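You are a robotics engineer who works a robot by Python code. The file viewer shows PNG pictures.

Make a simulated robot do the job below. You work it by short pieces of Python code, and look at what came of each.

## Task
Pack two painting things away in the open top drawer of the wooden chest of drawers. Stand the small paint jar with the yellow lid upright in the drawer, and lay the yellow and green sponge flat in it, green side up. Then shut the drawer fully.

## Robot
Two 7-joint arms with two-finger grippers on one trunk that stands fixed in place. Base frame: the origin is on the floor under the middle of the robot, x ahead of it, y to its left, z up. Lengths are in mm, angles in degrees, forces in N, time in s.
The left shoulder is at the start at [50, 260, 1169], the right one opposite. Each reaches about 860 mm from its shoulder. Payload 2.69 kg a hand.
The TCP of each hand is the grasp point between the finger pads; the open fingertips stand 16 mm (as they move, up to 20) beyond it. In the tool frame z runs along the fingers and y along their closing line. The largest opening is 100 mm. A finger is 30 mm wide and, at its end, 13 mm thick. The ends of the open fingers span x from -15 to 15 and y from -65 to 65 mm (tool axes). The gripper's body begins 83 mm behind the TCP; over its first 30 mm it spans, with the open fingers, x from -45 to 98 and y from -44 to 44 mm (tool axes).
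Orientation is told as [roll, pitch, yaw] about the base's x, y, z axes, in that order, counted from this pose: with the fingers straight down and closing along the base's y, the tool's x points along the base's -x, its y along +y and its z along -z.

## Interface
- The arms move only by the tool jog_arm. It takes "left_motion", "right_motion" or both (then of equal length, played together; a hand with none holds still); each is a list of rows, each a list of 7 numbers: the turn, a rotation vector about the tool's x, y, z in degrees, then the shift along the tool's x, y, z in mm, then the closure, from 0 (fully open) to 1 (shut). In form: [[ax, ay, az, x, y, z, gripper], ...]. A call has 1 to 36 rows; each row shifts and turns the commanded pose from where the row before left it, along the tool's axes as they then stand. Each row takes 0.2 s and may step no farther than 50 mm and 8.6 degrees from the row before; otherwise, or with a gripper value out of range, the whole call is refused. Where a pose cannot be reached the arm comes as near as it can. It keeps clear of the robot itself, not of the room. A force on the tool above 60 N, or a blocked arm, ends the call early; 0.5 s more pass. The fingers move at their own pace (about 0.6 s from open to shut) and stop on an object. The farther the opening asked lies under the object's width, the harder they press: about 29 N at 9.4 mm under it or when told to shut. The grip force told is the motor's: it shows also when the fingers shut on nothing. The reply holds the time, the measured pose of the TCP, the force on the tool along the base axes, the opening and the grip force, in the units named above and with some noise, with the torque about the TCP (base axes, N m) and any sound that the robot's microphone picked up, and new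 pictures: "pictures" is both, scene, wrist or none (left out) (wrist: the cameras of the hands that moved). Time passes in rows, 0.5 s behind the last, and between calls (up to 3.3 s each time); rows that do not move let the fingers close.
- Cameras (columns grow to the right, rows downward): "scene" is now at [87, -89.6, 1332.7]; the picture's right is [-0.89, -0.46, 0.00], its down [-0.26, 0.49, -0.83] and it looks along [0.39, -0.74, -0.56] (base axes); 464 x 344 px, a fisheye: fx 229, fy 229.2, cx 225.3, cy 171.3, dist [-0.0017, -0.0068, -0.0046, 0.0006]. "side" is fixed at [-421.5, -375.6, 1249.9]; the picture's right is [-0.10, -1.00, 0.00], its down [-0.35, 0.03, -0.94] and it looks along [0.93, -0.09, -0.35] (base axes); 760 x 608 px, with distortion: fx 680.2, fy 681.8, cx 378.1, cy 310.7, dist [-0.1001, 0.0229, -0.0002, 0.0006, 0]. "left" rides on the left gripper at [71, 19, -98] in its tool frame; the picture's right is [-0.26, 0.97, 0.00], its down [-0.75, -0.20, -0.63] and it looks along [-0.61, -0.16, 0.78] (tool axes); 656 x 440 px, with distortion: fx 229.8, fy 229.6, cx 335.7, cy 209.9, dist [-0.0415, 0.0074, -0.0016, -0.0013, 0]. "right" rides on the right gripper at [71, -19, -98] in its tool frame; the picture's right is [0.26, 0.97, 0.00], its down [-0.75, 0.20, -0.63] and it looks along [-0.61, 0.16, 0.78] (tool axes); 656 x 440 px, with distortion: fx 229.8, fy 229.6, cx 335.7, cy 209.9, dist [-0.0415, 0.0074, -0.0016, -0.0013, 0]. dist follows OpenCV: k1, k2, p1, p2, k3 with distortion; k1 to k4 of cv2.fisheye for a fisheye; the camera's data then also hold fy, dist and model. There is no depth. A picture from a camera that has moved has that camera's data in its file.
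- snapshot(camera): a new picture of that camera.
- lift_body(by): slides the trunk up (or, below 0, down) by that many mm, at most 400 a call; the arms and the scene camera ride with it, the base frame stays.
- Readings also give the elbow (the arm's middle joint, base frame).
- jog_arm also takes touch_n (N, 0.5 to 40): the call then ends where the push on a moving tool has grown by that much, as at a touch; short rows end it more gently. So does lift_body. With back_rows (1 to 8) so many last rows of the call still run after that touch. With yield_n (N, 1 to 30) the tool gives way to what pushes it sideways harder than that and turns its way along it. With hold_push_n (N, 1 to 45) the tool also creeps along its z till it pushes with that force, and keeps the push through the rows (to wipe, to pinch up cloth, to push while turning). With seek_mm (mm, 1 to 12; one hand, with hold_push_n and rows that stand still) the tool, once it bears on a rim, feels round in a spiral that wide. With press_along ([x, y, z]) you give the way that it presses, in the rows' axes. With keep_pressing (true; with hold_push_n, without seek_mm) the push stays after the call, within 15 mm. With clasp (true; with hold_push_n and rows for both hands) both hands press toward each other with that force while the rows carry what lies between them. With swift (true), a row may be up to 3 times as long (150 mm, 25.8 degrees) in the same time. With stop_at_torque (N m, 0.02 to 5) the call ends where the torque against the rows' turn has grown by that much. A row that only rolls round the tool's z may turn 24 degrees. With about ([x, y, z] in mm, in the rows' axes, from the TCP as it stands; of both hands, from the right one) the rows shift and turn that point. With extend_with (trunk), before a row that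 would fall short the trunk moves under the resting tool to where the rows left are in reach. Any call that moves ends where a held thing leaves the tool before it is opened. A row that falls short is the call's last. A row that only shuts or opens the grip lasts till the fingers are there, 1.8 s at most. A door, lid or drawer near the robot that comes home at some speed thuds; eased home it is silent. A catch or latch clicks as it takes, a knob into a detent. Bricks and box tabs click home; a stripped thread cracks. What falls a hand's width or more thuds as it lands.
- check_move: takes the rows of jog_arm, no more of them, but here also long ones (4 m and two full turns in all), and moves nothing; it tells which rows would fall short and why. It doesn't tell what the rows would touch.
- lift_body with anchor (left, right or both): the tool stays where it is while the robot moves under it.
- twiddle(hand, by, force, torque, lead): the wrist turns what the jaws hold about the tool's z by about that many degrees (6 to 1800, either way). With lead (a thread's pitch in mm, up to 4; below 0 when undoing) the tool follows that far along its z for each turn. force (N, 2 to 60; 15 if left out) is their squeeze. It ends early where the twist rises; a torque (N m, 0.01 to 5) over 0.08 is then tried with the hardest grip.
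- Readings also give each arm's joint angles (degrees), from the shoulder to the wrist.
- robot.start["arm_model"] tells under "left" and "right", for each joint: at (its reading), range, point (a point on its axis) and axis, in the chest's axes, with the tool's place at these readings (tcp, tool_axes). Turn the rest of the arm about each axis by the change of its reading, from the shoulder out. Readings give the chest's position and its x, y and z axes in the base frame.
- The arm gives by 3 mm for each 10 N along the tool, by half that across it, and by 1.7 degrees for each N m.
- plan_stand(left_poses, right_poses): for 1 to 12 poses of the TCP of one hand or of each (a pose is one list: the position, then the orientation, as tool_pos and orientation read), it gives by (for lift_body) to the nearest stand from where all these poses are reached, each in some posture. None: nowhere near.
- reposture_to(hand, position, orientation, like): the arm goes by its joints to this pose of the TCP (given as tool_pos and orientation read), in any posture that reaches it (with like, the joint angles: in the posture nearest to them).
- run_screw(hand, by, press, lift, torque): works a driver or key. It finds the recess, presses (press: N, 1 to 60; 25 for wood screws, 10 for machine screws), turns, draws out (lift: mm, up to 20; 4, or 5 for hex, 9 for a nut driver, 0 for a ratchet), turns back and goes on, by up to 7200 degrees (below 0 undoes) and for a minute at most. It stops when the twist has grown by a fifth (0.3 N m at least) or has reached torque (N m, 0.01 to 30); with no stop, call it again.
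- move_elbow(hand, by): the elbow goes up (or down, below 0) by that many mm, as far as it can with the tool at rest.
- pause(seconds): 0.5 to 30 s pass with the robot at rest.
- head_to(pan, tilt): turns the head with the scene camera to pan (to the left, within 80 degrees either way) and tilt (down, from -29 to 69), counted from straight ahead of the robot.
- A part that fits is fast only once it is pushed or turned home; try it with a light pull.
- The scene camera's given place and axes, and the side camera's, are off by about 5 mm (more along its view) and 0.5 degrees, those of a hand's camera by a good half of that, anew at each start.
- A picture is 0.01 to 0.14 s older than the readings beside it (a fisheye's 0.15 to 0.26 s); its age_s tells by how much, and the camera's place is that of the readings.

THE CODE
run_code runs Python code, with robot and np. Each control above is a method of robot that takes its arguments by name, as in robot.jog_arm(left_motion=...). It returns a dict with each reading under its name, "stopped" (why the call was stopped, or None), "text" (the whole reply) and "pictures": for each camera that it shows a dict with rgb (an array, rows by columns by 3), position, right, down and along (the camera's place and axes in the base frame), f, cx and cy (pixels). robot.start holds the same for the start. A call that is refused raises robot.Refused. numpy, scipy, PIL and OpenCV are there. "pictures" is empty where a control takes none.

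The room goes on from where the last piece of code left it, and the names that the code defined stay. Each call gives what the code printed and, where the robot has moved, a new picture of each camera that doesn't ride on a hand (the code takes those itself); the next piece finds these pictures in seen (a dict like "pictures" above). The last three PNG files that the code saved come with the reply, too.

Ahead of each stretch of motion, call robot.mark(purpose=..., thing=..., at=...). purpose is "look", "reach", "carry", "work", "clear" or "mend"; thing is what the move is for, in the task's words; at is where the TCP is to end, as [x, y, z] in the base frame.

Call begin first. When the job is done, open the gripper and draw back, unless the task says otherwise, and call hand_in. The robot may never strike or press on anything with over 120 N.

Request:
begin()

```text
The code runs in /workdir/runs/start0.
time: 0.0
left_tool_pos: [444.6, -21.3, 1091.2]
left_orientation: [0.1, 0.0, 0.0]
left_contact_force: [-0.1, 0.4, -0.6]
left_moment: [0.01, 0.02, 0.05]
left_width: 99.7
left_grip_force: 0.1
left_joint angles: [113.6, 7.9, -97.1, 86.5, -66.5, 88.0, -103.3]
left_elbow: [352.1, 284.8, 1300.6]
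right_tool_pos: [264.8, -357.6, 1186.5]
right_orientation: [0.1, 0.0, -0.1]
right_contact_force: [-0.2, 0.0, 0.0]
right_moment: [-0.04, -0.01, -0.01]
right_width: 100.0
right_grip_force: 0.0
right_joint angles: [18.4, 116.7, 17.1, 127.3, -46.8, 100.4, -138.9]
right_elbow: [19.1, -550.7, 1322.5]
trunk travel left (down, up): [-227.0, 95.0]
chest position: [-0.7, -0.6, 1168.5]
chest axes: [[1.0, -0.0004, 0.0], [0.0004, 1.0, 0.0], [0.0, 0.0, 1.0]]
head pan, tilt: [-62.3, 33.8]
at 0 s; pictures: scene, side
```

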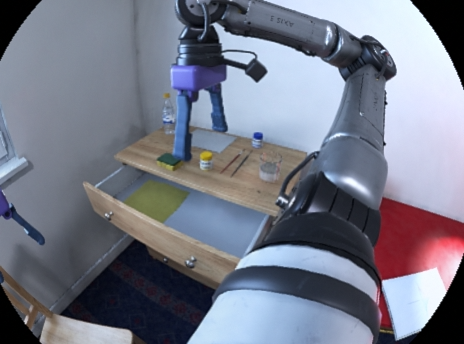

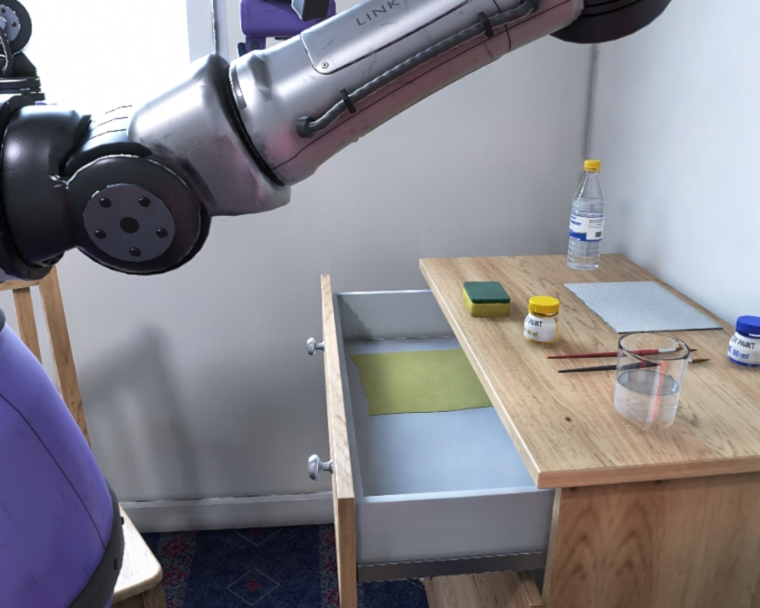

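```python
import cv2, json
from PIL import Image
S=robot.start
print(S.keys())
for k,v in S['pictures'].items():
    print(k,{a:(b if a!='rgb' else b.shape) for a,b in v.items()})
print(S['arm_model'])
def save(p,name,scale=1,crop=None):
    im=p['rgb'] if isinstance(p,dict) else p
    if crop: im=im[crop[1]:crop[3],crop[0]:crop[2]]
    im=cv2.resize(np.ascontiguousarray(im),None,fx=scale,fy=scale,interpolation=cv2.INTER_CUBIC)
    Image.fromarray(im).save(name)
r=robot.snapshot(camera='right'); pr=r['pictures']['right']
l=robot.snapshot(camera='left'); pl=l['pictures']['left']
print({a:(b if a!='rgb' else b.shape) for a,b in pr.items()})
save(S['pictures']['scene'],'scene.png',3)
save(pr,'r.png',2);save(pl,'l.png',2)
```

```text
dict_keys(['stopped', 'text', 'time', 'left_tool_pos', 'left_orientation', 'left_contact_force', 'left_moment', 'left_width', 'left_grip_force', 'left_joint angles', 'left_elbow', 'right_tool_pos', 'right_orientation', 'right_contact_force', 'right_moment', 'right_width', 'right_grip_force', 'right_joint angles', 'right_elbow', 'trunk travel left (down, up)', 'chest position', 'chest axes', 'head pan, tilt', 'pictures', 'arm_model'])
scene {'position': array([  87. ,  -89.6, 1332.7]), 'right': array([-0.8854, -0.4648,  0.    ]), 'down': array([-0.2586,  0.4925, -0.831 ]), 'along': array([ 0.3862, -0.7358, -0.5563]), 'f': 229.0, 'cx': 225.3, 'cy': 171.3, 'fy': 229.2, 'dist': array([-0.0017, -0.0068, -0.0046,  0.0006]), 'model': 'fisheye', 'age_s': 0.193, 'rgb': (344, 464, 3)}
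right {'position': array([ 193.5, -377.7, 1285.8]), 'right': array([-2.582e-01,  9.661e-01, -2.000e-04]), 'down': array([0.7514, 0.201 , 0.6285]), 'along': array([ 0.6072,  0.162 , -0.7777]), 'f': 229.8, 'cx': 335.7, 'cy': 209.9, 'fy': 229.6, 'dist': array([-0.0415,  0.0074, -0.0016, -0.0013,  0.    ]), 'model': 'radial', 'age_s': 0.054, 'rgb': (440, 656, 3)}
left {'position': array([ 373.8,   -2.5, 1188.7]), 'right': array([ 2.561e-01,  9.666e-01, -1.000e-04]), 'down': array([ 0.7503, -0.1986,  0.6307]), 'along': array([ 0.6096, -0.1616, -0.7761]), 'f': 229.8, 'cx': 335.7, 'cy': 209.9, 'fy': 229.6, 'dist': array([-0.0415,  0.0074, -0.0016, -0.0013,  0.    ]), 'model': 'radial', 'age_s': 0.043, 'rgb': (440, 656, 3)}
side {'position': array([-421.5, -375.6, 1249.9]), 'right': array([-0.0992, -0.9951,  0.    ]), 'down': array([-0.3502,  0.0349, -0.936 ]), 'along': array([ 0.9314, -0.0929, -0.352 ]), 'f': 680.2, 'cx': 378.1, 'cy': 310.7, 'fy': 681.8, 'dist': array([-0.1001,  0.0229, -0.0002,  0.0006,  0.    ]), 'model': 'radial', 'age_s': 0.023, 'rgb': (608, 760, 3)}
{'left': {'at': [113.57, 7.93, -97.09, 86.46, -66.5, 88.01, -103.26], 'range': [[-66.0, 170.0], [-23.0, 147.0], [-147.0, 147.0], [2.0, 144.0], [-164.0, 164.0], [-115.0, 115.0], [-172.0, 172.0]], 'point': [[50.0, 191.4, 0.0], [50.0, 260.0, 0.0], [139.9, 273.7, 39.2], [353.1, 285.9, 129.5], [394.6, 190.3, 134.0], [444.8, -21.4, 126.6], [444.8, -21.4, 71.6]], 'axis': [[0.0, -1.0, 0.0], [-0.3998, 0.0, 0.9166], [-0.9078, -0.138, -0.396], [0.3812, 0.1223, -0.9164], [-0.2305, 0.9725, 0.0339], [0.973, 0.2306, 0.0004], [-0.0006, 0.0006, 1.0]], 'slides': [False, False, False, False, False, False, False], 'tcp': [444.9, -21.5, -78.4], 'tool_axes': [[-1.0, -0.0014, -0.0006], [-0.0014, 1.0, -0.0006], [0.0006, -0.0006, -1.0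]]}, 'right': {'at': [18.45, 116.7, 17.11, 127.28, -46.8, 100.41, -138.9], 'range': [[-66.0, 170.0], [-23.0, 147.0], [-147.0, 147.0], [2.0, 144.0], [-164.0, 164.0], [-115.0, 115.0], [-172.0, 172.0]], 'point': [[50.0, -191.4, 0.0], [50.0, -260.0, 0.0], [35.9, -348.4, 42.2], [19.5, -552.2, 151.7], [103.2, -498.6, 183.7], [264.5, -358.0, 223.0], [264.5, -358.0, 168.0]], 'axis': [[0.0, -1.0, 0.0], [-0.9486, 0.0, -0.3165], [-0.1422, -0.8933, 0.4263], [-0.5492, 0.4295, 0.7168], [0.7414, 0.6463, 0.1808], [-0.6571, 0.7538, -0.0001], [0.0002, 0.0, -1.0]], 'slides': [False, False, False, False, False, False, False], 'tcp': [264.5, -358.0, 18.0], 'tool_axes': [[-1.0, 0.0004, -0.0002], [0.0004, 1.0, 0.0], [0.0002, 0.0, -1.0]]}}
{'position': array([ 193.5, -377.7, 1285.8]), 'right': array([-2.582e-01,  9.661e-01, -2.000e-04]), 'down': array([0.7514, 0.201 , 0.6285]), 'along': array([ 0.6072,  0.162 , -0.7777]), 'f': 229.8, 'cx': 335.7, 'cy': 209.9, 'fy': 229.6, 'dist': array([-0.0415,  0.0074, -0.0016, -0.0013,  0.    ]), 'model': 'radial', 'age_s': 0.054, 'rgb': (440, 656, 3)}
at 0 s; pictures: scene.png, r.png, l.png
```

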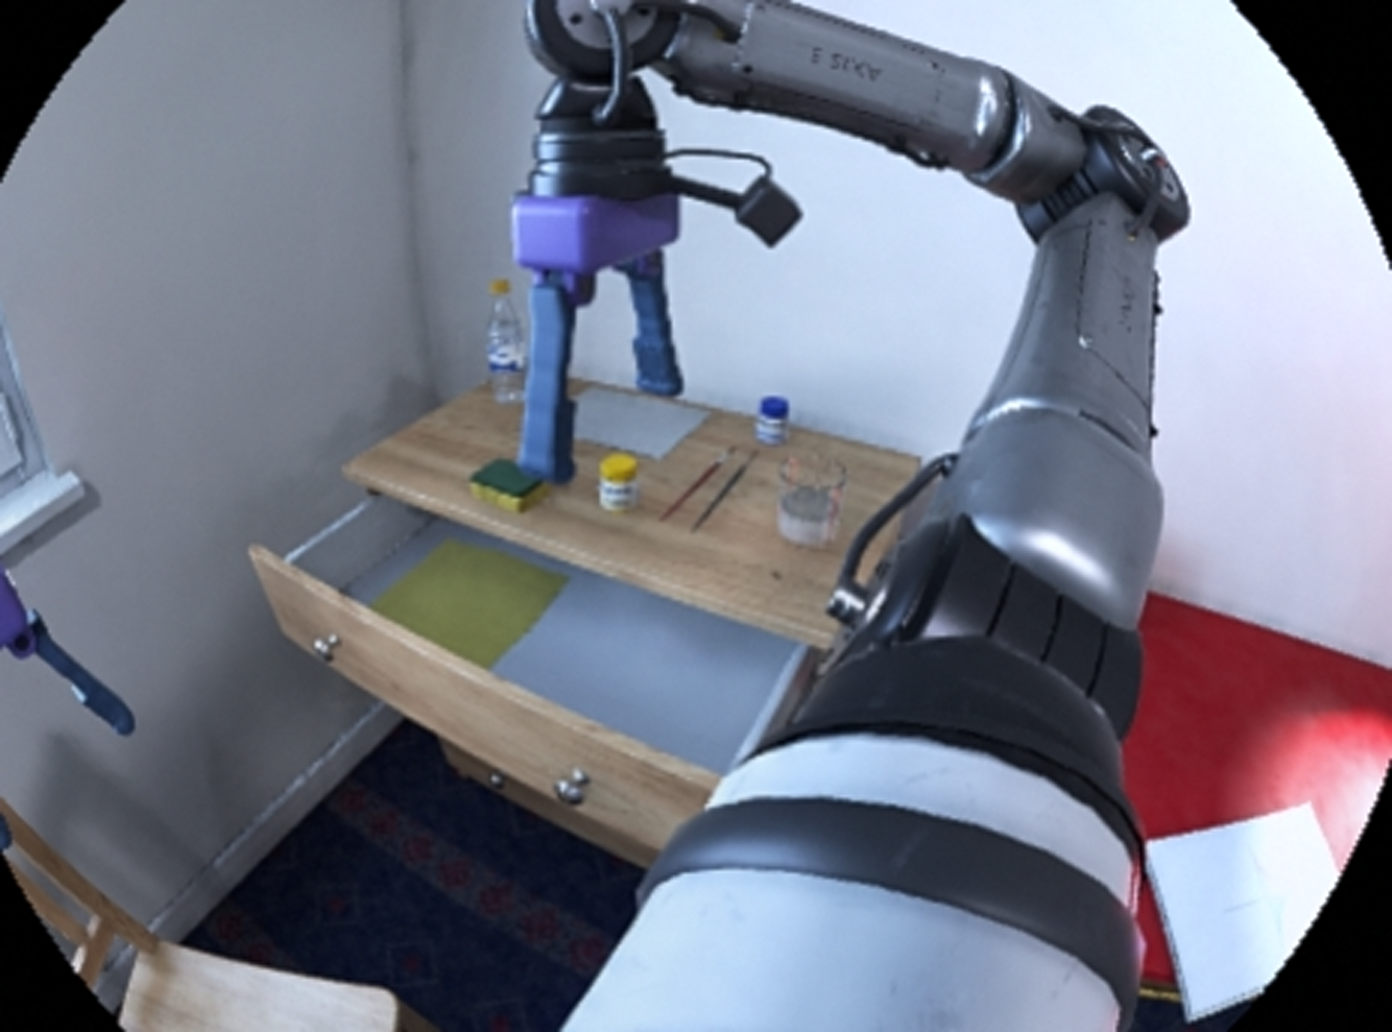

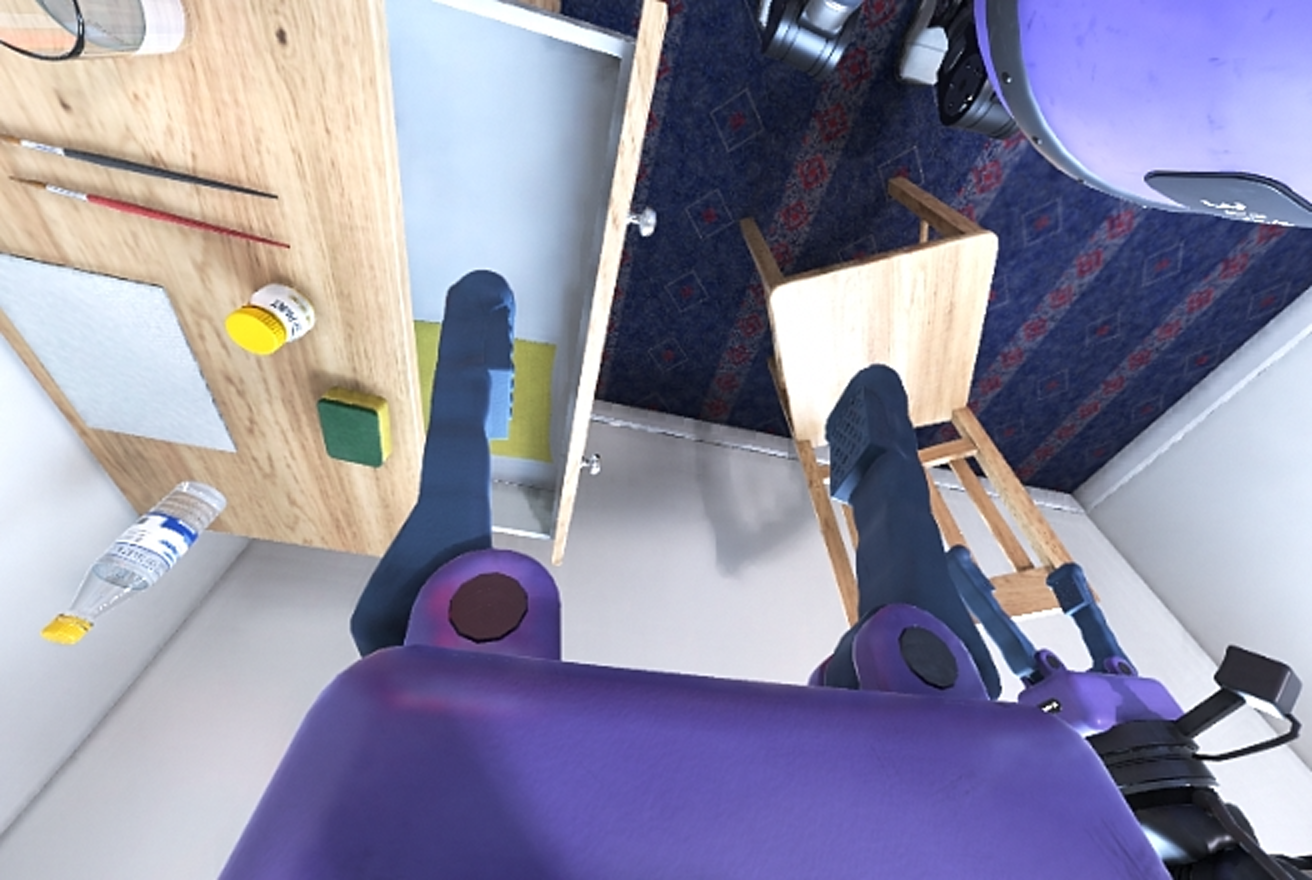

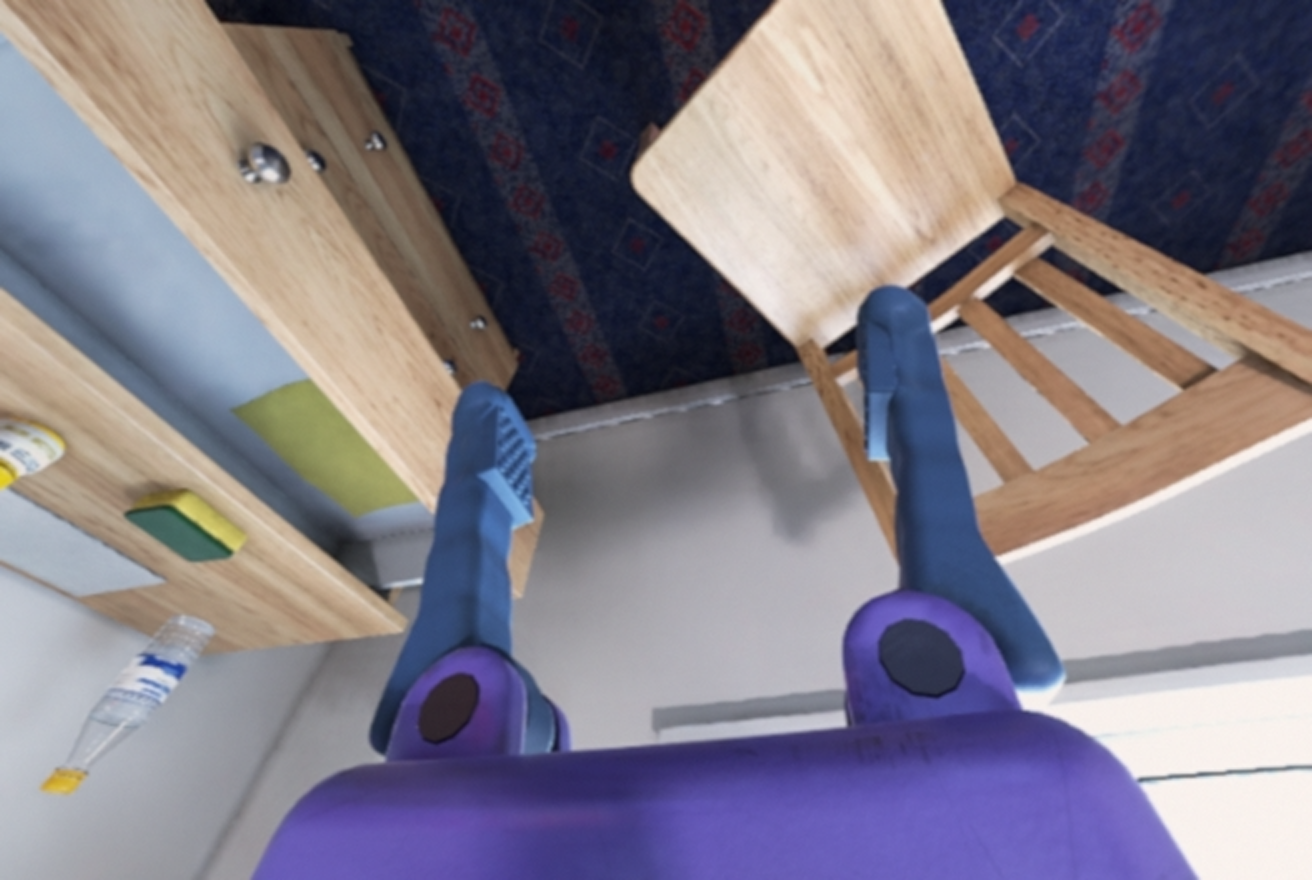

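```python
from scipy.spatial.transform import Rotation as Rot
from scipy.optimize import least_squares
def K(p): return np.array([[p['f'],0,p['cx']],[0,p.get('fy',p['f']),p['cy']],[0,0,1.]])
def Rm(p): return np.array([p['right'],p['down'],p['along']])
def ray(p,uv):
    a=np.array(uv,float).reshape(1,1,2)
    if p.get('model')=='fisheye': n=cv2.fisheye.undistortPoints(a,K(p),np.array(p['dist'],float))
    else: n=cv2.undistortPointsIter(a,K(p),np.array(p['dist'],float),None,None,(3,100,1e-9))
    d=Rm(p).T@np.array([n[0,0,0],n[0,0,1],1]); return np.array(p['position'],float),d/np.linalg.norm(d)
def proj(p,X):
    X=np.array(X,float).reshape(-1,3); c=(X-p['position'])@Rm(p).T
    if p.get('model')=='fisheye': u,_=cv2.fisheye.projectPoints(c.reshape(-1,1,3),np.zeros(3),np.zeros(3),K(p),np.array(p['dist'],float))
    else: u,_=cv2.projectPoints(c,np.zeros(3),np.zeros(3),K(p),np.array(p['dist'],float))
    return u.reshape(-1,2)
def tri(*obs):
    A=np.zeros((3,3));b=np.zeros(3)
    for p,uv in obs:
        o,d=ray(p,uv);M=np.eye(3)-np.outer(d,d);A+=M;b+=M@o
    X=np.linalg.solve(A,b)
    res=[np.linalg.norm(np.cross(X-ray(p,uv)[0],ray(p,uv)[1])) for p,uv in obs]
    return X.round(1),np.round(res,1)
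def onz(p,uv,z):
    o,d=ray(p,uv);return (o+d*(z-o[2])/d[2]).round(1)
ps=S['pictures']['side'];pc=S['pictures']['scene']
def grid(p,name,crop,scale,step=10,pts=None):
    im=np.ascontiguousarray(p['rgb'][crop[1]:crop[3],crop[0]:crop[2]])
    im=cv2.resize(im,None,fx=scale,fy=scale,interpolation=cv2.INTER_CUBIC)
    for x in range((crop[0]//step+1)*step,crop[2],step):
        X=int((x-crop[0]+.5)*scale);cv2.line(im,(X,0),(X,8),(255,0,0),1)
        if x%(2*step)==0: cv2.putText(im,str(x),(X-12,20),0,.4,(255,0,0),1)
    for y in range((crop[1]//step+1)*step,crop[3],step):
        Y=int((y-crop[1]+.5)*scale);cv2.line(im,(0,Y),(8,Y),(255,0,0),1)
        if y%(2*step)==0: cv2.putText(im,str(y),(10,Y+4),0,.4,(255,0,0),1)
    if pts is not None:
        for u in proj(p,pts):
            if np.all(np.abs(u)<5000): cv2.circle(im,(int((u[0]-crop[0]+.5)*scale),int((u[1]-crop[1]+.5)*scale)),2,(255,0,255),-1)
    Image.fromarray(im).save(name)
grid(ps,'a.png',(440,260,600,360),8)
grid(pr,'b.png',(90,120,230,250),8)
grid(ps,'c.png',(290,240,590,608),3)
```

```text
at 0 s; pictures: a.png, b.png, c.png
```

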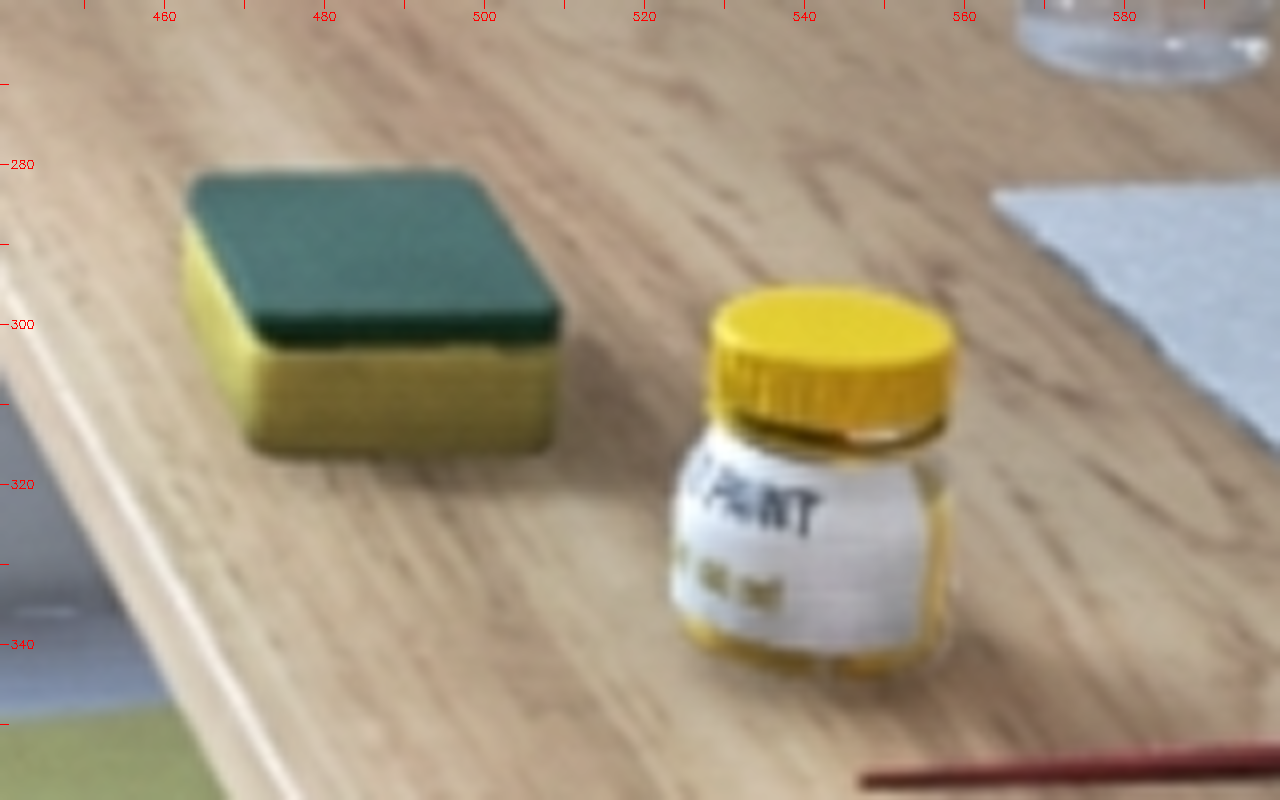

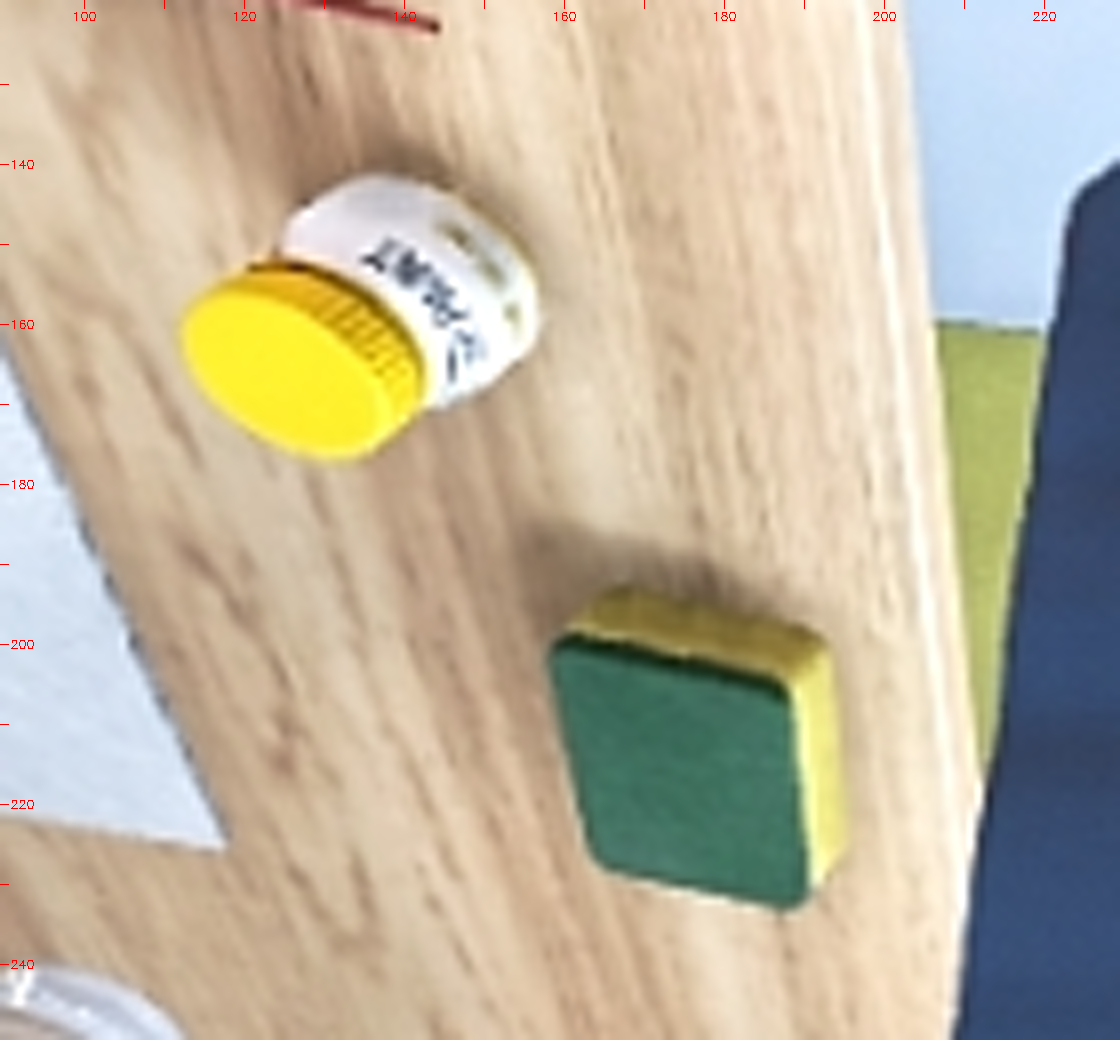

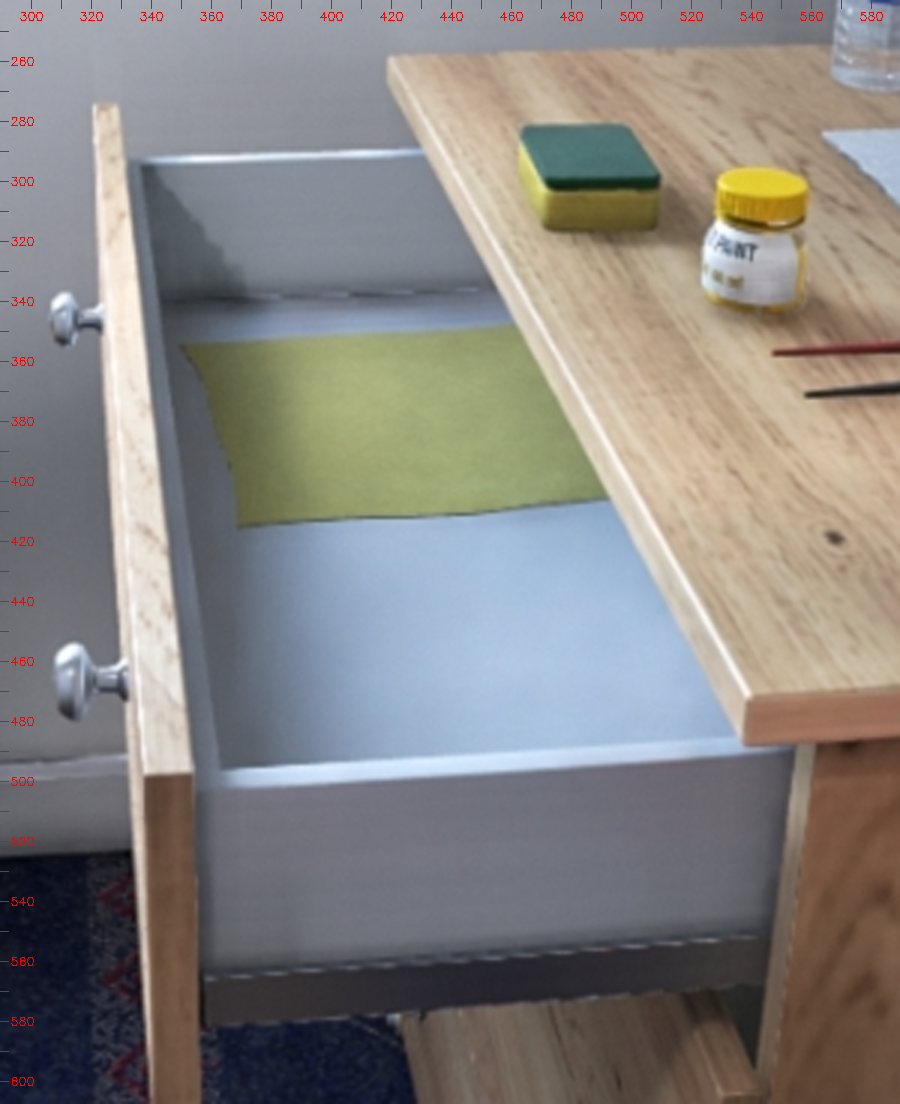

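```python
grid(pr,'a.png',(160,0,360,300),4)
grid(pc,'b.png',(70,90,320,300),5)
grid(pl,'c.png',(0,0,300,350),3.5)
```

```text
at 0 s; pictures: a.png, b.png, c.png
```

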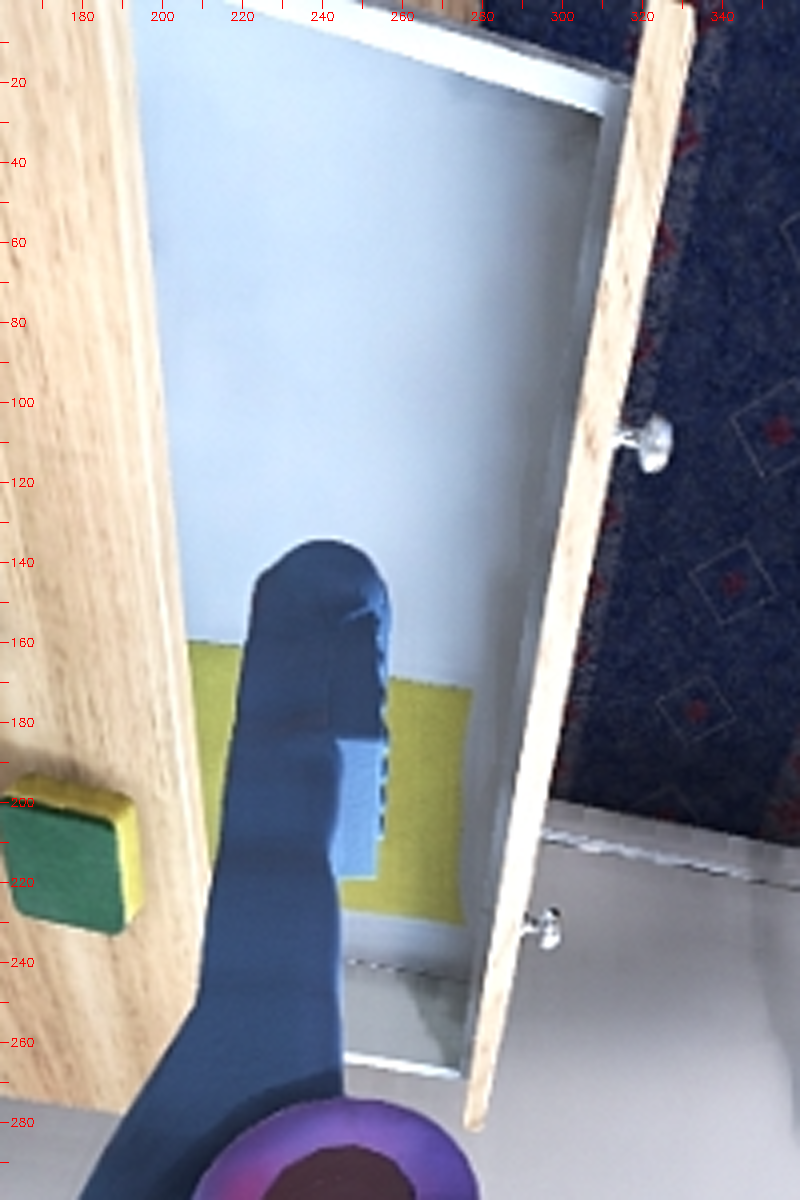

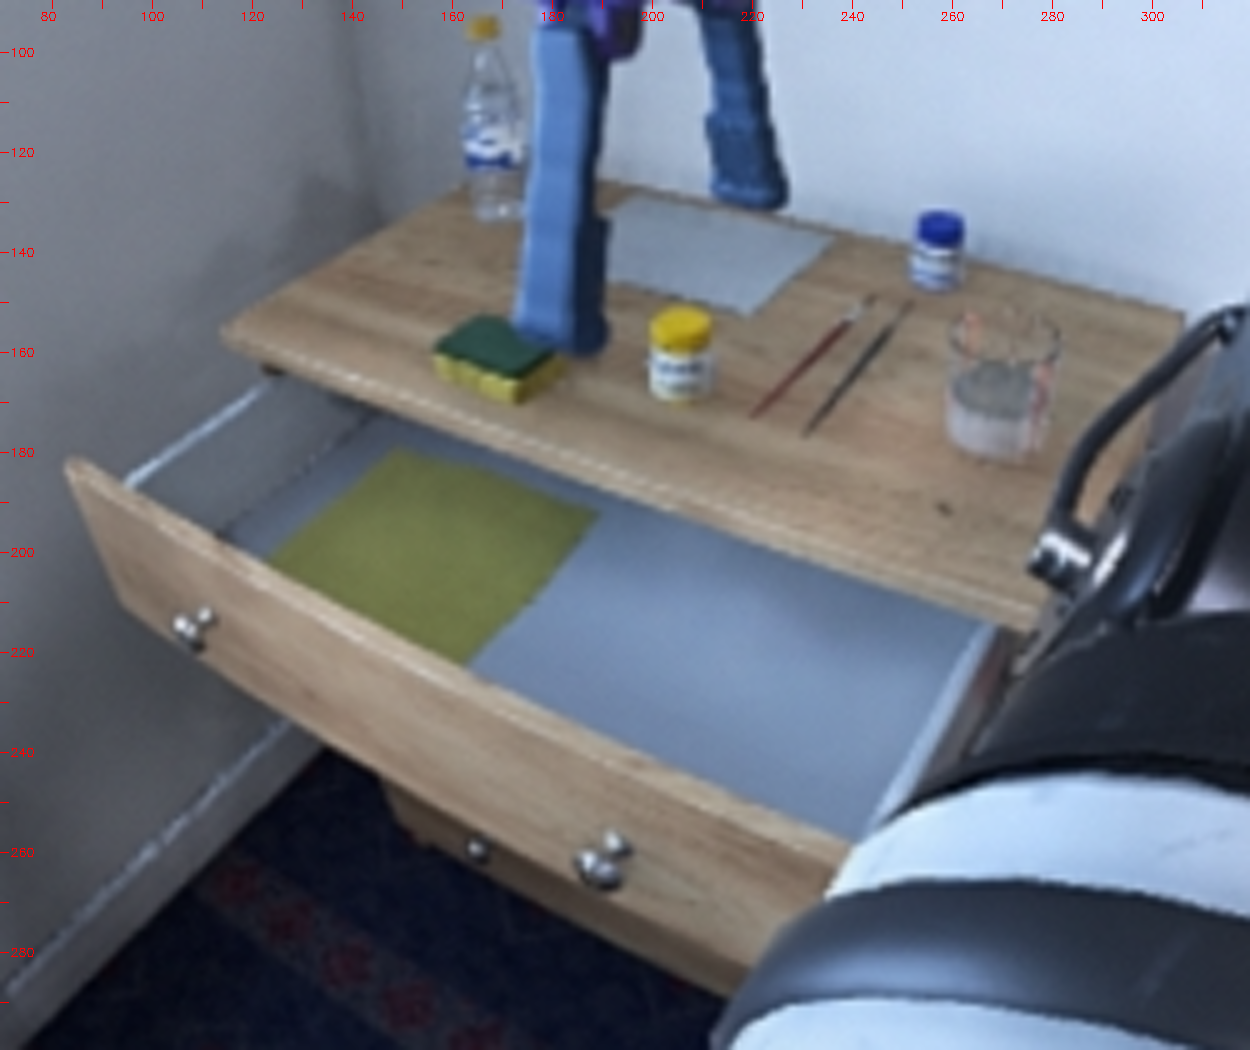

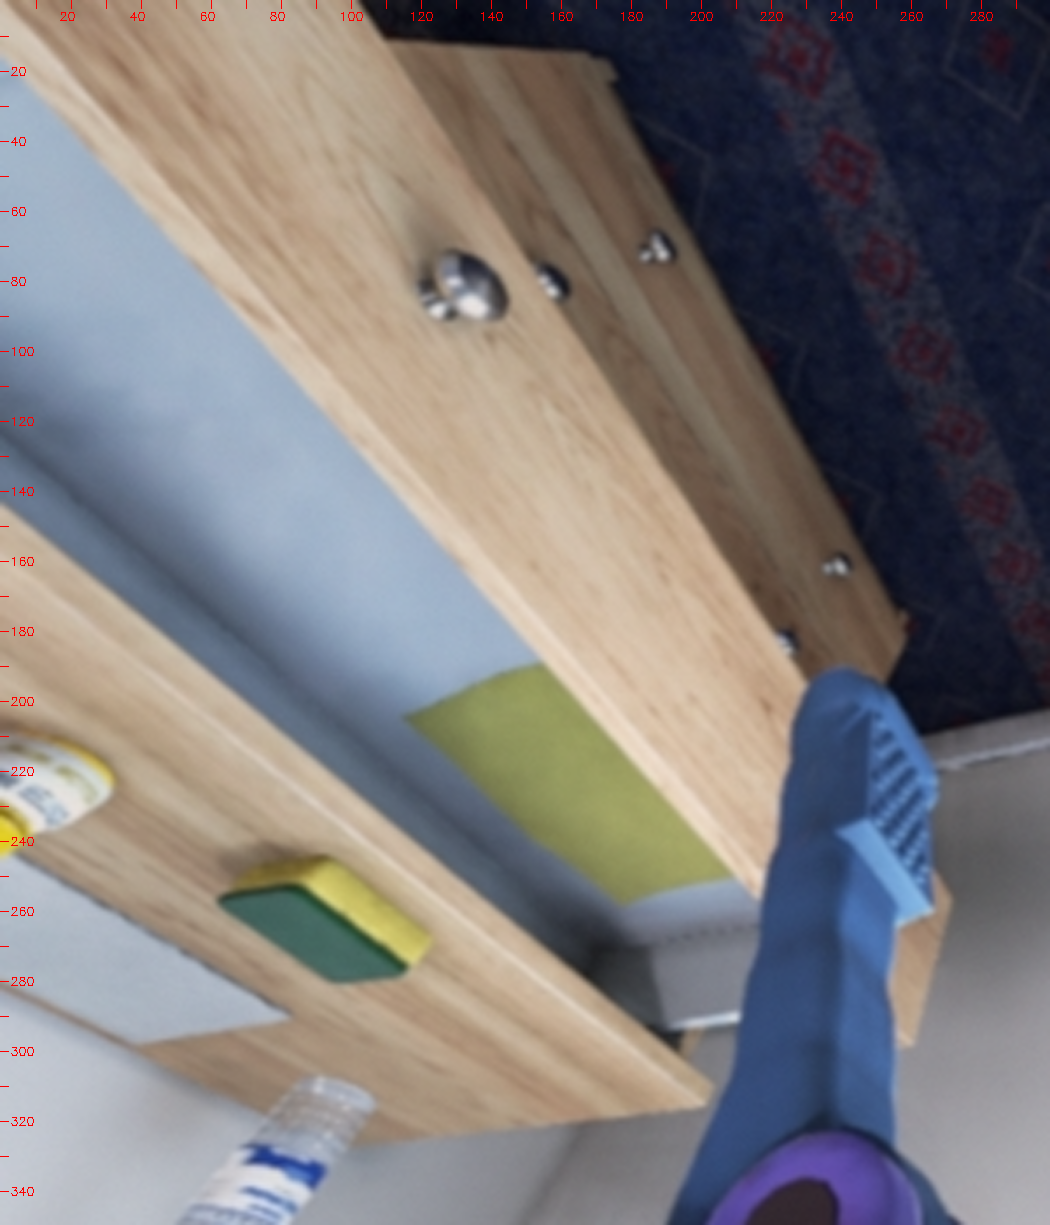

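```python
T={
'lid top':[(ps,(543.3,299.7)),(pr,(125,165.8)),(pc,(205.6,153.3))],
'sp near-front top':[(ps,(470.8,298.7)),(pr,(188,205.5)),(pc,(172.5,163.5)),(pl,(84,253.5))],
'sp near-back top':[(ps,(510,298)),(pr,(157.5,199.8)),(pl,(61,256.5))],
'sp far-front top':[(ps,(462,281)),(pr,(190.5,234)),(pc,(155.5,159.3)),(pl,(116,279.5))],
'sp far-back top':[(ps,(498.5,280.5)),(pr,(163.3,228)),(pl,(95,280.5))],
'red brush end':[(ps,(547,357)),(pr,(144.3,122.8)),(pc,(219.8,173))],
'paper corner':[(ps,(563,283.2)),(pr,(118,226)),(pl,(83,290))],
'top far-front':[(ps,(419,258.5)),(pc,(113.5,155.5)),(pl,(201,316))],
'knot':[(ps,(567.5,418.7)),(pc,(258,191.2)),(pr,(140.2,17.8))],
'front far top':[(ps,(324.5,274.3)),(pc,(84.2,181.5)),(pr,(277.7,282)),(pl,(258.5,298))],
'knob near':[(ps,(313.5,466.5)),(pc,(189.3,263)),(pr,(323,110.5)),(pl,(135,81))],
'knob far':[(ps,(310.5,345.5)),(pc,(107.3,216)),(pr,(296.5,231.5))],
'cloth near-front':[(ps,(369,415)),(pr,(277.5,171.7))],
'cloth far-front':[(ps,(349.5,354.5)),(pr,(275,230.5))],
'cloth near-back':[(pc,(189.5,192)),(pl,(114.5,204))],
'cloth far-back':[(pc,(148.5,179)),(pl,(178,258))],
'inner near corner top':[(ps,(362.5,496)),(pr,(309.7,28.7))],
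'inner far corner top':[(ps,(336.5,294)),(pr,(274,266.8))],
'inner far corner bottom':[(ps,(344,340)),(pr,(276,244.5))],
}
for k,v in T.items(): print(k,*tri(*v))
```

```text
lid top [ 491.2 -709.9  913.4] [2.  6.1 6.2]
sp near-front top [ 594.6 -627.2  880.2] [0.9 8.2 9.3 4.2]
sp near-back top [ 592.4 -690.9  877.4] [3.6 3.2 1.3]
sp far-front top [ 687.7 -632.1  879.6] [1.8 5.1 2.4 2.9]
sp far-back top [ 683.6 -696.   878.1] [3.3 3.2 0.9]
red brush end [ 426.5 -699.1  851.5] [2.3 5.9 6.3]
paper corner [ 741.4 -838.1  850.1] [2.9 2.6 0.3]
top far-front [ 953.5 -602.5  845.9] [2.6 5.1 3. ]
knot [ 259.7 -668.3  848.8] [2.6 8.3 6.8]
front far top [ 930.3 -398.5  823.9] [ 0.1 12.1  7.2  7.1]
knob near [ 351.6 -368.3  743. ] [ 3.  12.3  6.1  5.4]
knob far [ 734.4 -367.1  753.6] [4.2 8.4 4.4]
cloth near-front [ 558.9 -457.   697.1] [1.4 1.4]
cloth far-front [ 798.2 -440.   699.2] [0.7 0.7]
cloth near-back [ 588.2 -706.2  695. ] [5.3 5.3]
cloth far-back [ 849.6 -708.6  677.8] [3.4 3.4]
inner near corner top [ 205.6 -420.4  794.5] [0.3 0.3]
inner far corner top [ 868.3 -418.   801.1] [2.4 2.4]
inner far corner bottom [ 870.6 -431.2  699.6] [2.6 2.6]
at 0 s; pictures: none, as the robot has not moved
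```

```python
def adj(p,d):
    q=dict(p);R=Rot.from_rotvec(np.radians(d[3:])).as_matrix()
    q['position']=np.array(p['position'])+d[:3]
    for k in('right','down','along'): q[k]=R@p[k]
    return q
cams=[ps,pc,pr,pl];sig=[(5,.5),(5,.5),(3,.3),(3,.3)]
names=list(T);X0=np.array([tri(*T[k])[0] for k in names])
def idx(p): return [i for i,c in enumerate(cams) if c is p][0]
def fun(v):
    D=v[:24].reshape(4,6);X=v[24:].reshape(-1,3);cs=[adj(c,d) for c,d in zip(cams,D)];r=[]
    for d,s in zip(D,sig): r+=list(d[:3]/s[0])+list(d[3:]/s[1])
    for k,x in zip(names,X):
        for p,uv in T[k]: r+=list((proj(cs[idx(p)],x)[0]-uv)/0.8)
    g=lambda k:X[names.index(k)]
    r+=[(g('knob near')[2]-g('knob far')[2])/1,(g('knot')[2]-g('top far-front')[2])/1.5,(g('knot')[2]+.5-g('paper corner')[2])/1,(g('inner near corner top')[2]-g('inner far corner top')[2])/2]
    return np.array(r)
sol=least_squares(fun,np.r_[np.zeros(24),X0.ravel()],loss='soft_l1')
D=sol.x[:24].reshape(4,6);print(D.round(2));XX=sol.x[24:].reshape(-1,3)
for k,x in zip(names,XX):print(k,x.round(1))
print(np.abs(sol.fun[24:]).mean())
ps2,pc2,pr2,pl2=[adj(c,d) for c,d in zip(cams,D)]
zt=XX[names.index('knot')][2]
print('top near-front',onz(ps2,(538.5,471.5),zt),'top edge',[onz(pr2,u,zt) for u in[(193,0),(203,120),(212,215)]])
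zf=XX[names.index('front far top')][2]
print('front near top',onz(ps2,(337.5,497),zf),onz(ps2,(353.5,496.5),zf))
print('glass',onz(ps2,(645,413),zt),onz(pc2,(269,175),zt),'bottle',onz(ps2,(582,266),zt),'blue',onz(ps2,(743,360),zt))
print('glass top',tri((ps2,(653,344)),(pc2,(270.3,157))))
print('bottle top',tri((ps2,(592,162)),(pr2,(31,317)),(pl2,(30,393))))
```

```text
[[  1.96  -0.25  -4.52   0.11   0.03   0.04]
 [-14.23  13.14   1.99   0.12   0.06   0.18]
 [  1.64  -0.46   1.71   0.14  -0.07  -0.21]
 [ -0.4   -1.23  -0.99   0.06   0.24   0.05]]
lid top [ 490.4 -709.8  908.5]
sp near-front top [ 595.6 -626.2  875.4]
sp near-back top [ 592.7 -690.8  875.3]
sp far-front top [ 687.7 -631.5  876.5]
sp far-back top [ 683.7 -696.1  875.9]
red brush end [ 426.2 -699.   845.7]
paper corner [ 742.4 -839.1  846.3]
top far-front [ 948.  -596.7  843.9]
knot [ 255.4 -666.8  845.1]
front far top [ 936.9 -396.9  817. ]
knob near [ 349.8 -365.5  737.9]
knob far [ 750.4 -364.5  737.9]
cloth near-front [ 567.6 -457.3  688.2]
cloth far-front [ 814.5 -440.2  687.7]
cloth near-back [ 581.4 -696.6  694.3]
cloth far-back [ 832.1 -687.4  686.4]
inner near corner top [ 208.  -419.7  789.3]
inner far corner top [ 890.1 -419.2  789.2]
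inner far corner bottom [ 889.8 -432.4  687.2]
0.2974529038495374
top near-front [ 153.1 -598.2  845.1] top edge [array([ 214.7, -586.3,  845.1]), array([ 393. , -586.2,  845.1]), array([ 638.3, -586.6,  845.1])]
front near top [ 170.5 -391.   817. ] [ 169.8 -407.6  817. ]
glass [ 256.9 -765.6  845.1] [ 255.1 -774.9  845.1] bottle [ 851.3 -918.6  845.1] blue [ 385.1 -979.2  845.1]
glass top (array([ 254.6, -759.5,  934.6]), array([2.3, 2.3]))
bottle top (array([ 855.2, -919. , 1055.6]), array([1. , 2. , 1.1]))
at 0 s; pictures: none, as the robot has not moved
```

```python
R0=np.diag([-1.,1,-1])
def Rof(o): return Rot.from_euler('xyz',o,degrees=True).as_matrix()@R0
def Oof(R): return Rot.from_matrix(R@R0).as_euler('xyz',degrees=True)
state={'r':S}
def cur():
    r=state['r'];return np.array(r['right_tool_pos'],float),Rof(r['right_orientation'])
def rows_from(poses,start=None):
    p,R=start or cur();rows=[]
    for q,Q,g in poses:
        rv=Rot.from_matrix(R.T@Q).as_rotvec(degrees=True);d=R.T@(np.array(q)-p)
        rows.append([*map(float,rv),*map(float,d),float(g)]);p,R=np.array(q,float),Q
    return rows
def chk(lst):
    rows=rows_from([(np.array(p,float),Rof(o),0) for p,o in lst])
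    return robot.check_move(right_motion=rows)['text']
print(chk([((490,-710,960),(0,0,0)),((490,-710,870),(0,0,0))]))
print(chk([((480,-710,960),(0,-12,0)),((490,-710,870),(0,-12,0)),((490,-710,920),(0,-12,0)),((500,-505,920),(0,-12,0)),((500,-505,712),(0,-12,0)),((500,-505,900),(0,-12,0)),((620,-660,930),(0,-35,-3)),((635,-661,862),(0,-35,-3))]))
for pit in(-20,-25,-30,-35,-40):
    print(pit,robot.plan_stand(right_poses=[[635,-661,862,0,pit,-3],[625,-661,920,0,pit,-3],[400,-505,704,0,pit,-3]])['text'])
print('chair',tri((pr2,(389,144)),(pl2,(316,90))),tri((pr2,(405,221)),(pl2,(404,172))),tri((pr2,(481,207)),(pl2,(506,98))))
```

```text
right hand would fall short: row 1, 2 (row 1: joint 7 at its end (1 is at the shoulder); short by 196.0 mm and 0.0 degrees; another posture of the arm reaches the last pose; with extend_with the robot looks for a place from which the rows are in reach)
right hand would fall short: row 1, 2, 3, 4, 7, 8 (row 1: joint 7 at its end (1 is at the shoulder); short by 189.0 mm and 5.0 degrees; another posture of the arm reaches the last pose; with extend_with the robot looks for a place from which the rows are in reach)
-20 by: None
-25 by: None
-30 by: None
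-35 by: -100.0
-40 by: -100.0
chair (array([490.9, -92.9, 455.8]), array([6.9, 6.9])) (array([817.7, 126.9, 477.4]), array([4.1, 4.1])) (array([655.5, 447.8, 460.7]), array([0.3, 0.3]))
at 0 s; pictures: scene, side
```

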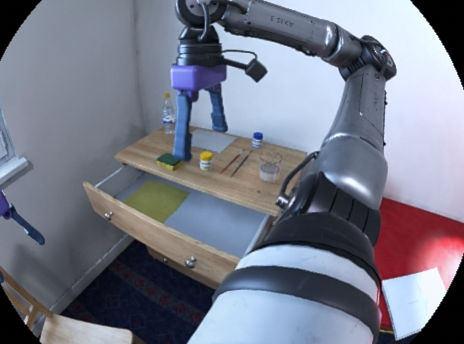

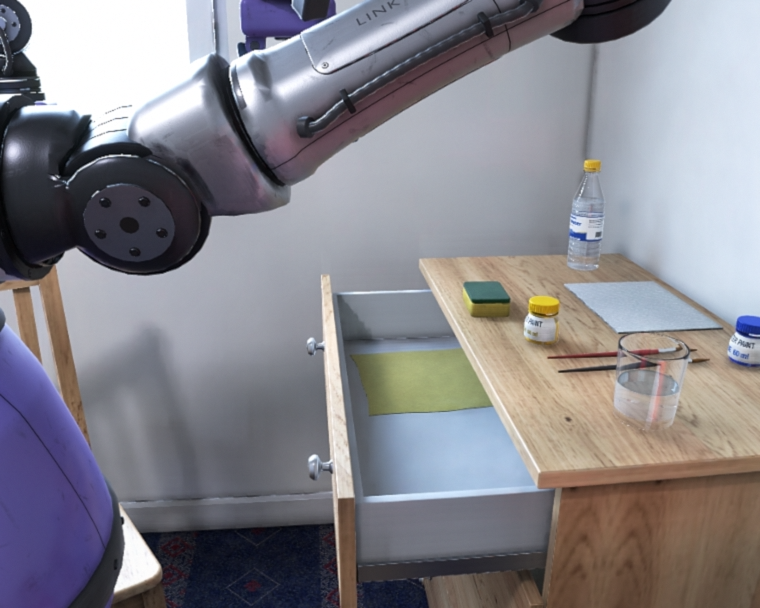

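```python
AM=S['arm_model']['right']
def fk(q,chest=np.array([-.7,-.6,1168.5])):
    pts=[np.array(p,float) for p in AM['point']]+[np.array(AM['tcp'],float)];ax=[np.array(a,float) for a in AM['axis']];Rt=np.array(AM['tool_axes']).T
    for i in range(7):
        R=Rot.from_rotvec(ax[i]/np.linalg.norm(ax[i])*np.radians(q[i]-AM['at'][i])).as_matrix();o=pts[i]
        for j in range(i+1,8): pts[j]=o+R@(pts[j]-o)
        for j in range(i+1,7): ax[j]=R@ax[j]
        Rt=R@Rt
    return np.array(pts)+chest,Rt
for pit in(25,30,35,40,45):
    print(pit,robot.plan_stand(right_poses=[[637,-661,869,0,pit,177],[625,-661,920,0,pit,177],[480,-505,710,0,pit,180]])['text'])
for pit in (35,40,45):
    print(pit,chk([((380,-540,1090),(0,6,-70)),((478,-698,970),(0,12,-135)),((490,-710,870),(0,12,-135)),((488,-705,920),(0,12,-135)),((330,-505,920),(0,12,-170)),((330,-505,712),(0,12,-170)),((330,-505,900),(0,12,-170)),((600,-659,930),(0,pit,177)),((637,-661,869),(0,pit,177)),((630,-660,910),(0,pit,177)),((480,-505,910),(0,pit,180)),((480,-505,710),(0,pit,180))]))
```

```text
25 by: None
30 by: None
35 by: -100.0
40 by: -100.0
45 by: -100.0
35 right hand would fall short: row 3, 4, 9, 10, 12 (row 3: joint 1 at its end (1 is at the shoulder); short by 50.0 mm and 0.0 degrees; another posture of the arm reaches the last pose; with extend_with the robot looks for a place from which the rows are in reach)
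40 right hand would fall short: row 3, 4, 9, 10, 12 (row 3: joint 1 at its end (1 is at the shoulder); short by 50.0 mm and 0.0 degrees; another posture of the arm reaches the last pose; with extend_with the robot looks for a place from which the rows are in reach)
45 right hand would fall short: row 3, 4, 9, 10, 12 (row 3: joint 1 at its end (1 is at the shoulder); short by 50.0 mm and 0.0 degrees; another posture of the arm reaches the last pose; with extend_with the robot looks for a place from which the rows are in reach)
at 0 s; pictures: scene, side
```

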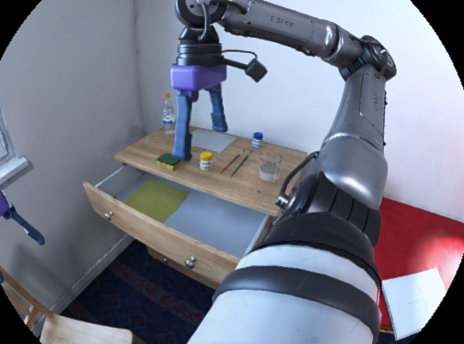

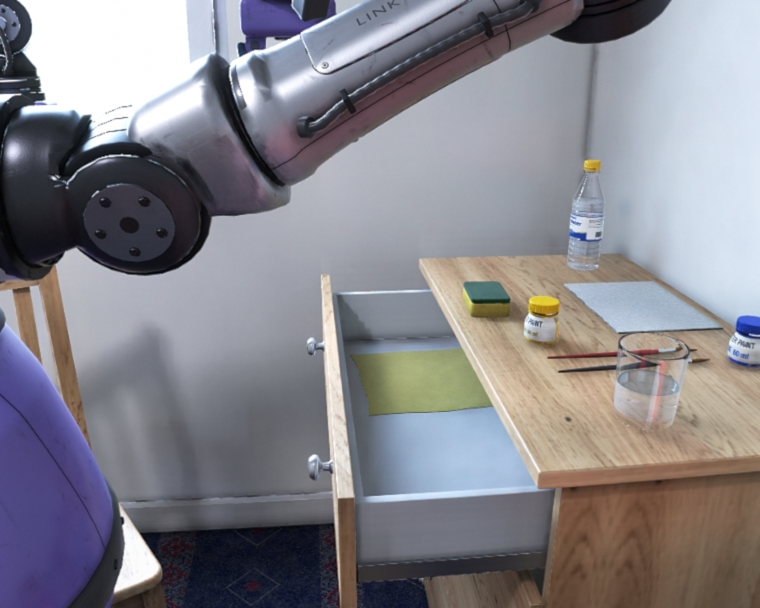

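```python
lo,hi=np.array(AM['range']).T
def ik(p,o,q0,dz=0,w=0.002):
    ch=np.array([-.7,-.6,1168.5+dz]);Q=Rof(o)
    def f(q):
        P,R=fk(q,ch)
        return np.r_[P[7]-p,Rot.from_matrix(R.T@Q).as_rotvec(degrees=True)*3,w*(q-q0)]
    s=least_squares(f,np.clip(q0,lo+2.1,hi-2.1),bounds=(lo+2,hi-2))
    return s.x,np.linalg.norm(s.fun[:6]),fk(s.x,ch)[0]
rng=np.random.default_rng(0)
for i in range(12):
    q,e,P=ik(np.array([490,-710,870]),(0,15,-140),rng.uniform(lo,hi))
    if e<1: print(q.round(0),P[3].round(0))
for ps_ in ([490,-710,870,0,15,-140],[330,-505,712,0,15,-175],[637,-661,869,0,35,177],[637,-661,869,0,40,177],[637,-661,869,0,45,177],[480,-505,710,0,40,180],[480,-505,710,0,35,180]):
    print(ps_,robot.plan_stand(right_poses=[ps_])['text'])
```

```text
[  96.   61. -145.   32.  -28.   67.  -85.] [ 222. -543. 1171.]
[  53.   45.   25.   32. -162.   97.  -88.] [ 243. -500. 1047.]
[  90.   37.  124.   32. -105.  -77.   71.] [ 302. -473. 1156.]
[  51.   52.    1.   32. -136.   93.  -81.] [ 220. -521. 1056.]
[ 59.  63. -47.  32. -95.  83. -76.] [ 198. -547. 1095.]
[  70.   34.   77.   32.  133.   93. -105.] [ 298. -462. 1085.]
[ 72.  65. -80.  32. -73.  76. -77.] [ 198. -552. 1123.]
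[ 76.  65. -91.  32. -67.  74. -78.] [ 200. -552. 1131.]
[490, -710, 870, 0, 15, -140] by: None
[330, -505, 712, 0, 15, -175] by: 0.0
[637, -661, 869, 0, 35, 177] by: -100.0
[637, -661, 869, 0, 40, 177] by: -100.0
[637, -661, 869, 0, 45, 177] by: -100.0
[480, -505, 710, 0, 40, 180] by: 0.0
[480, -505, 710, 0, 35, 180] by: 0.0
at 0 s; pictures: scene, side
```

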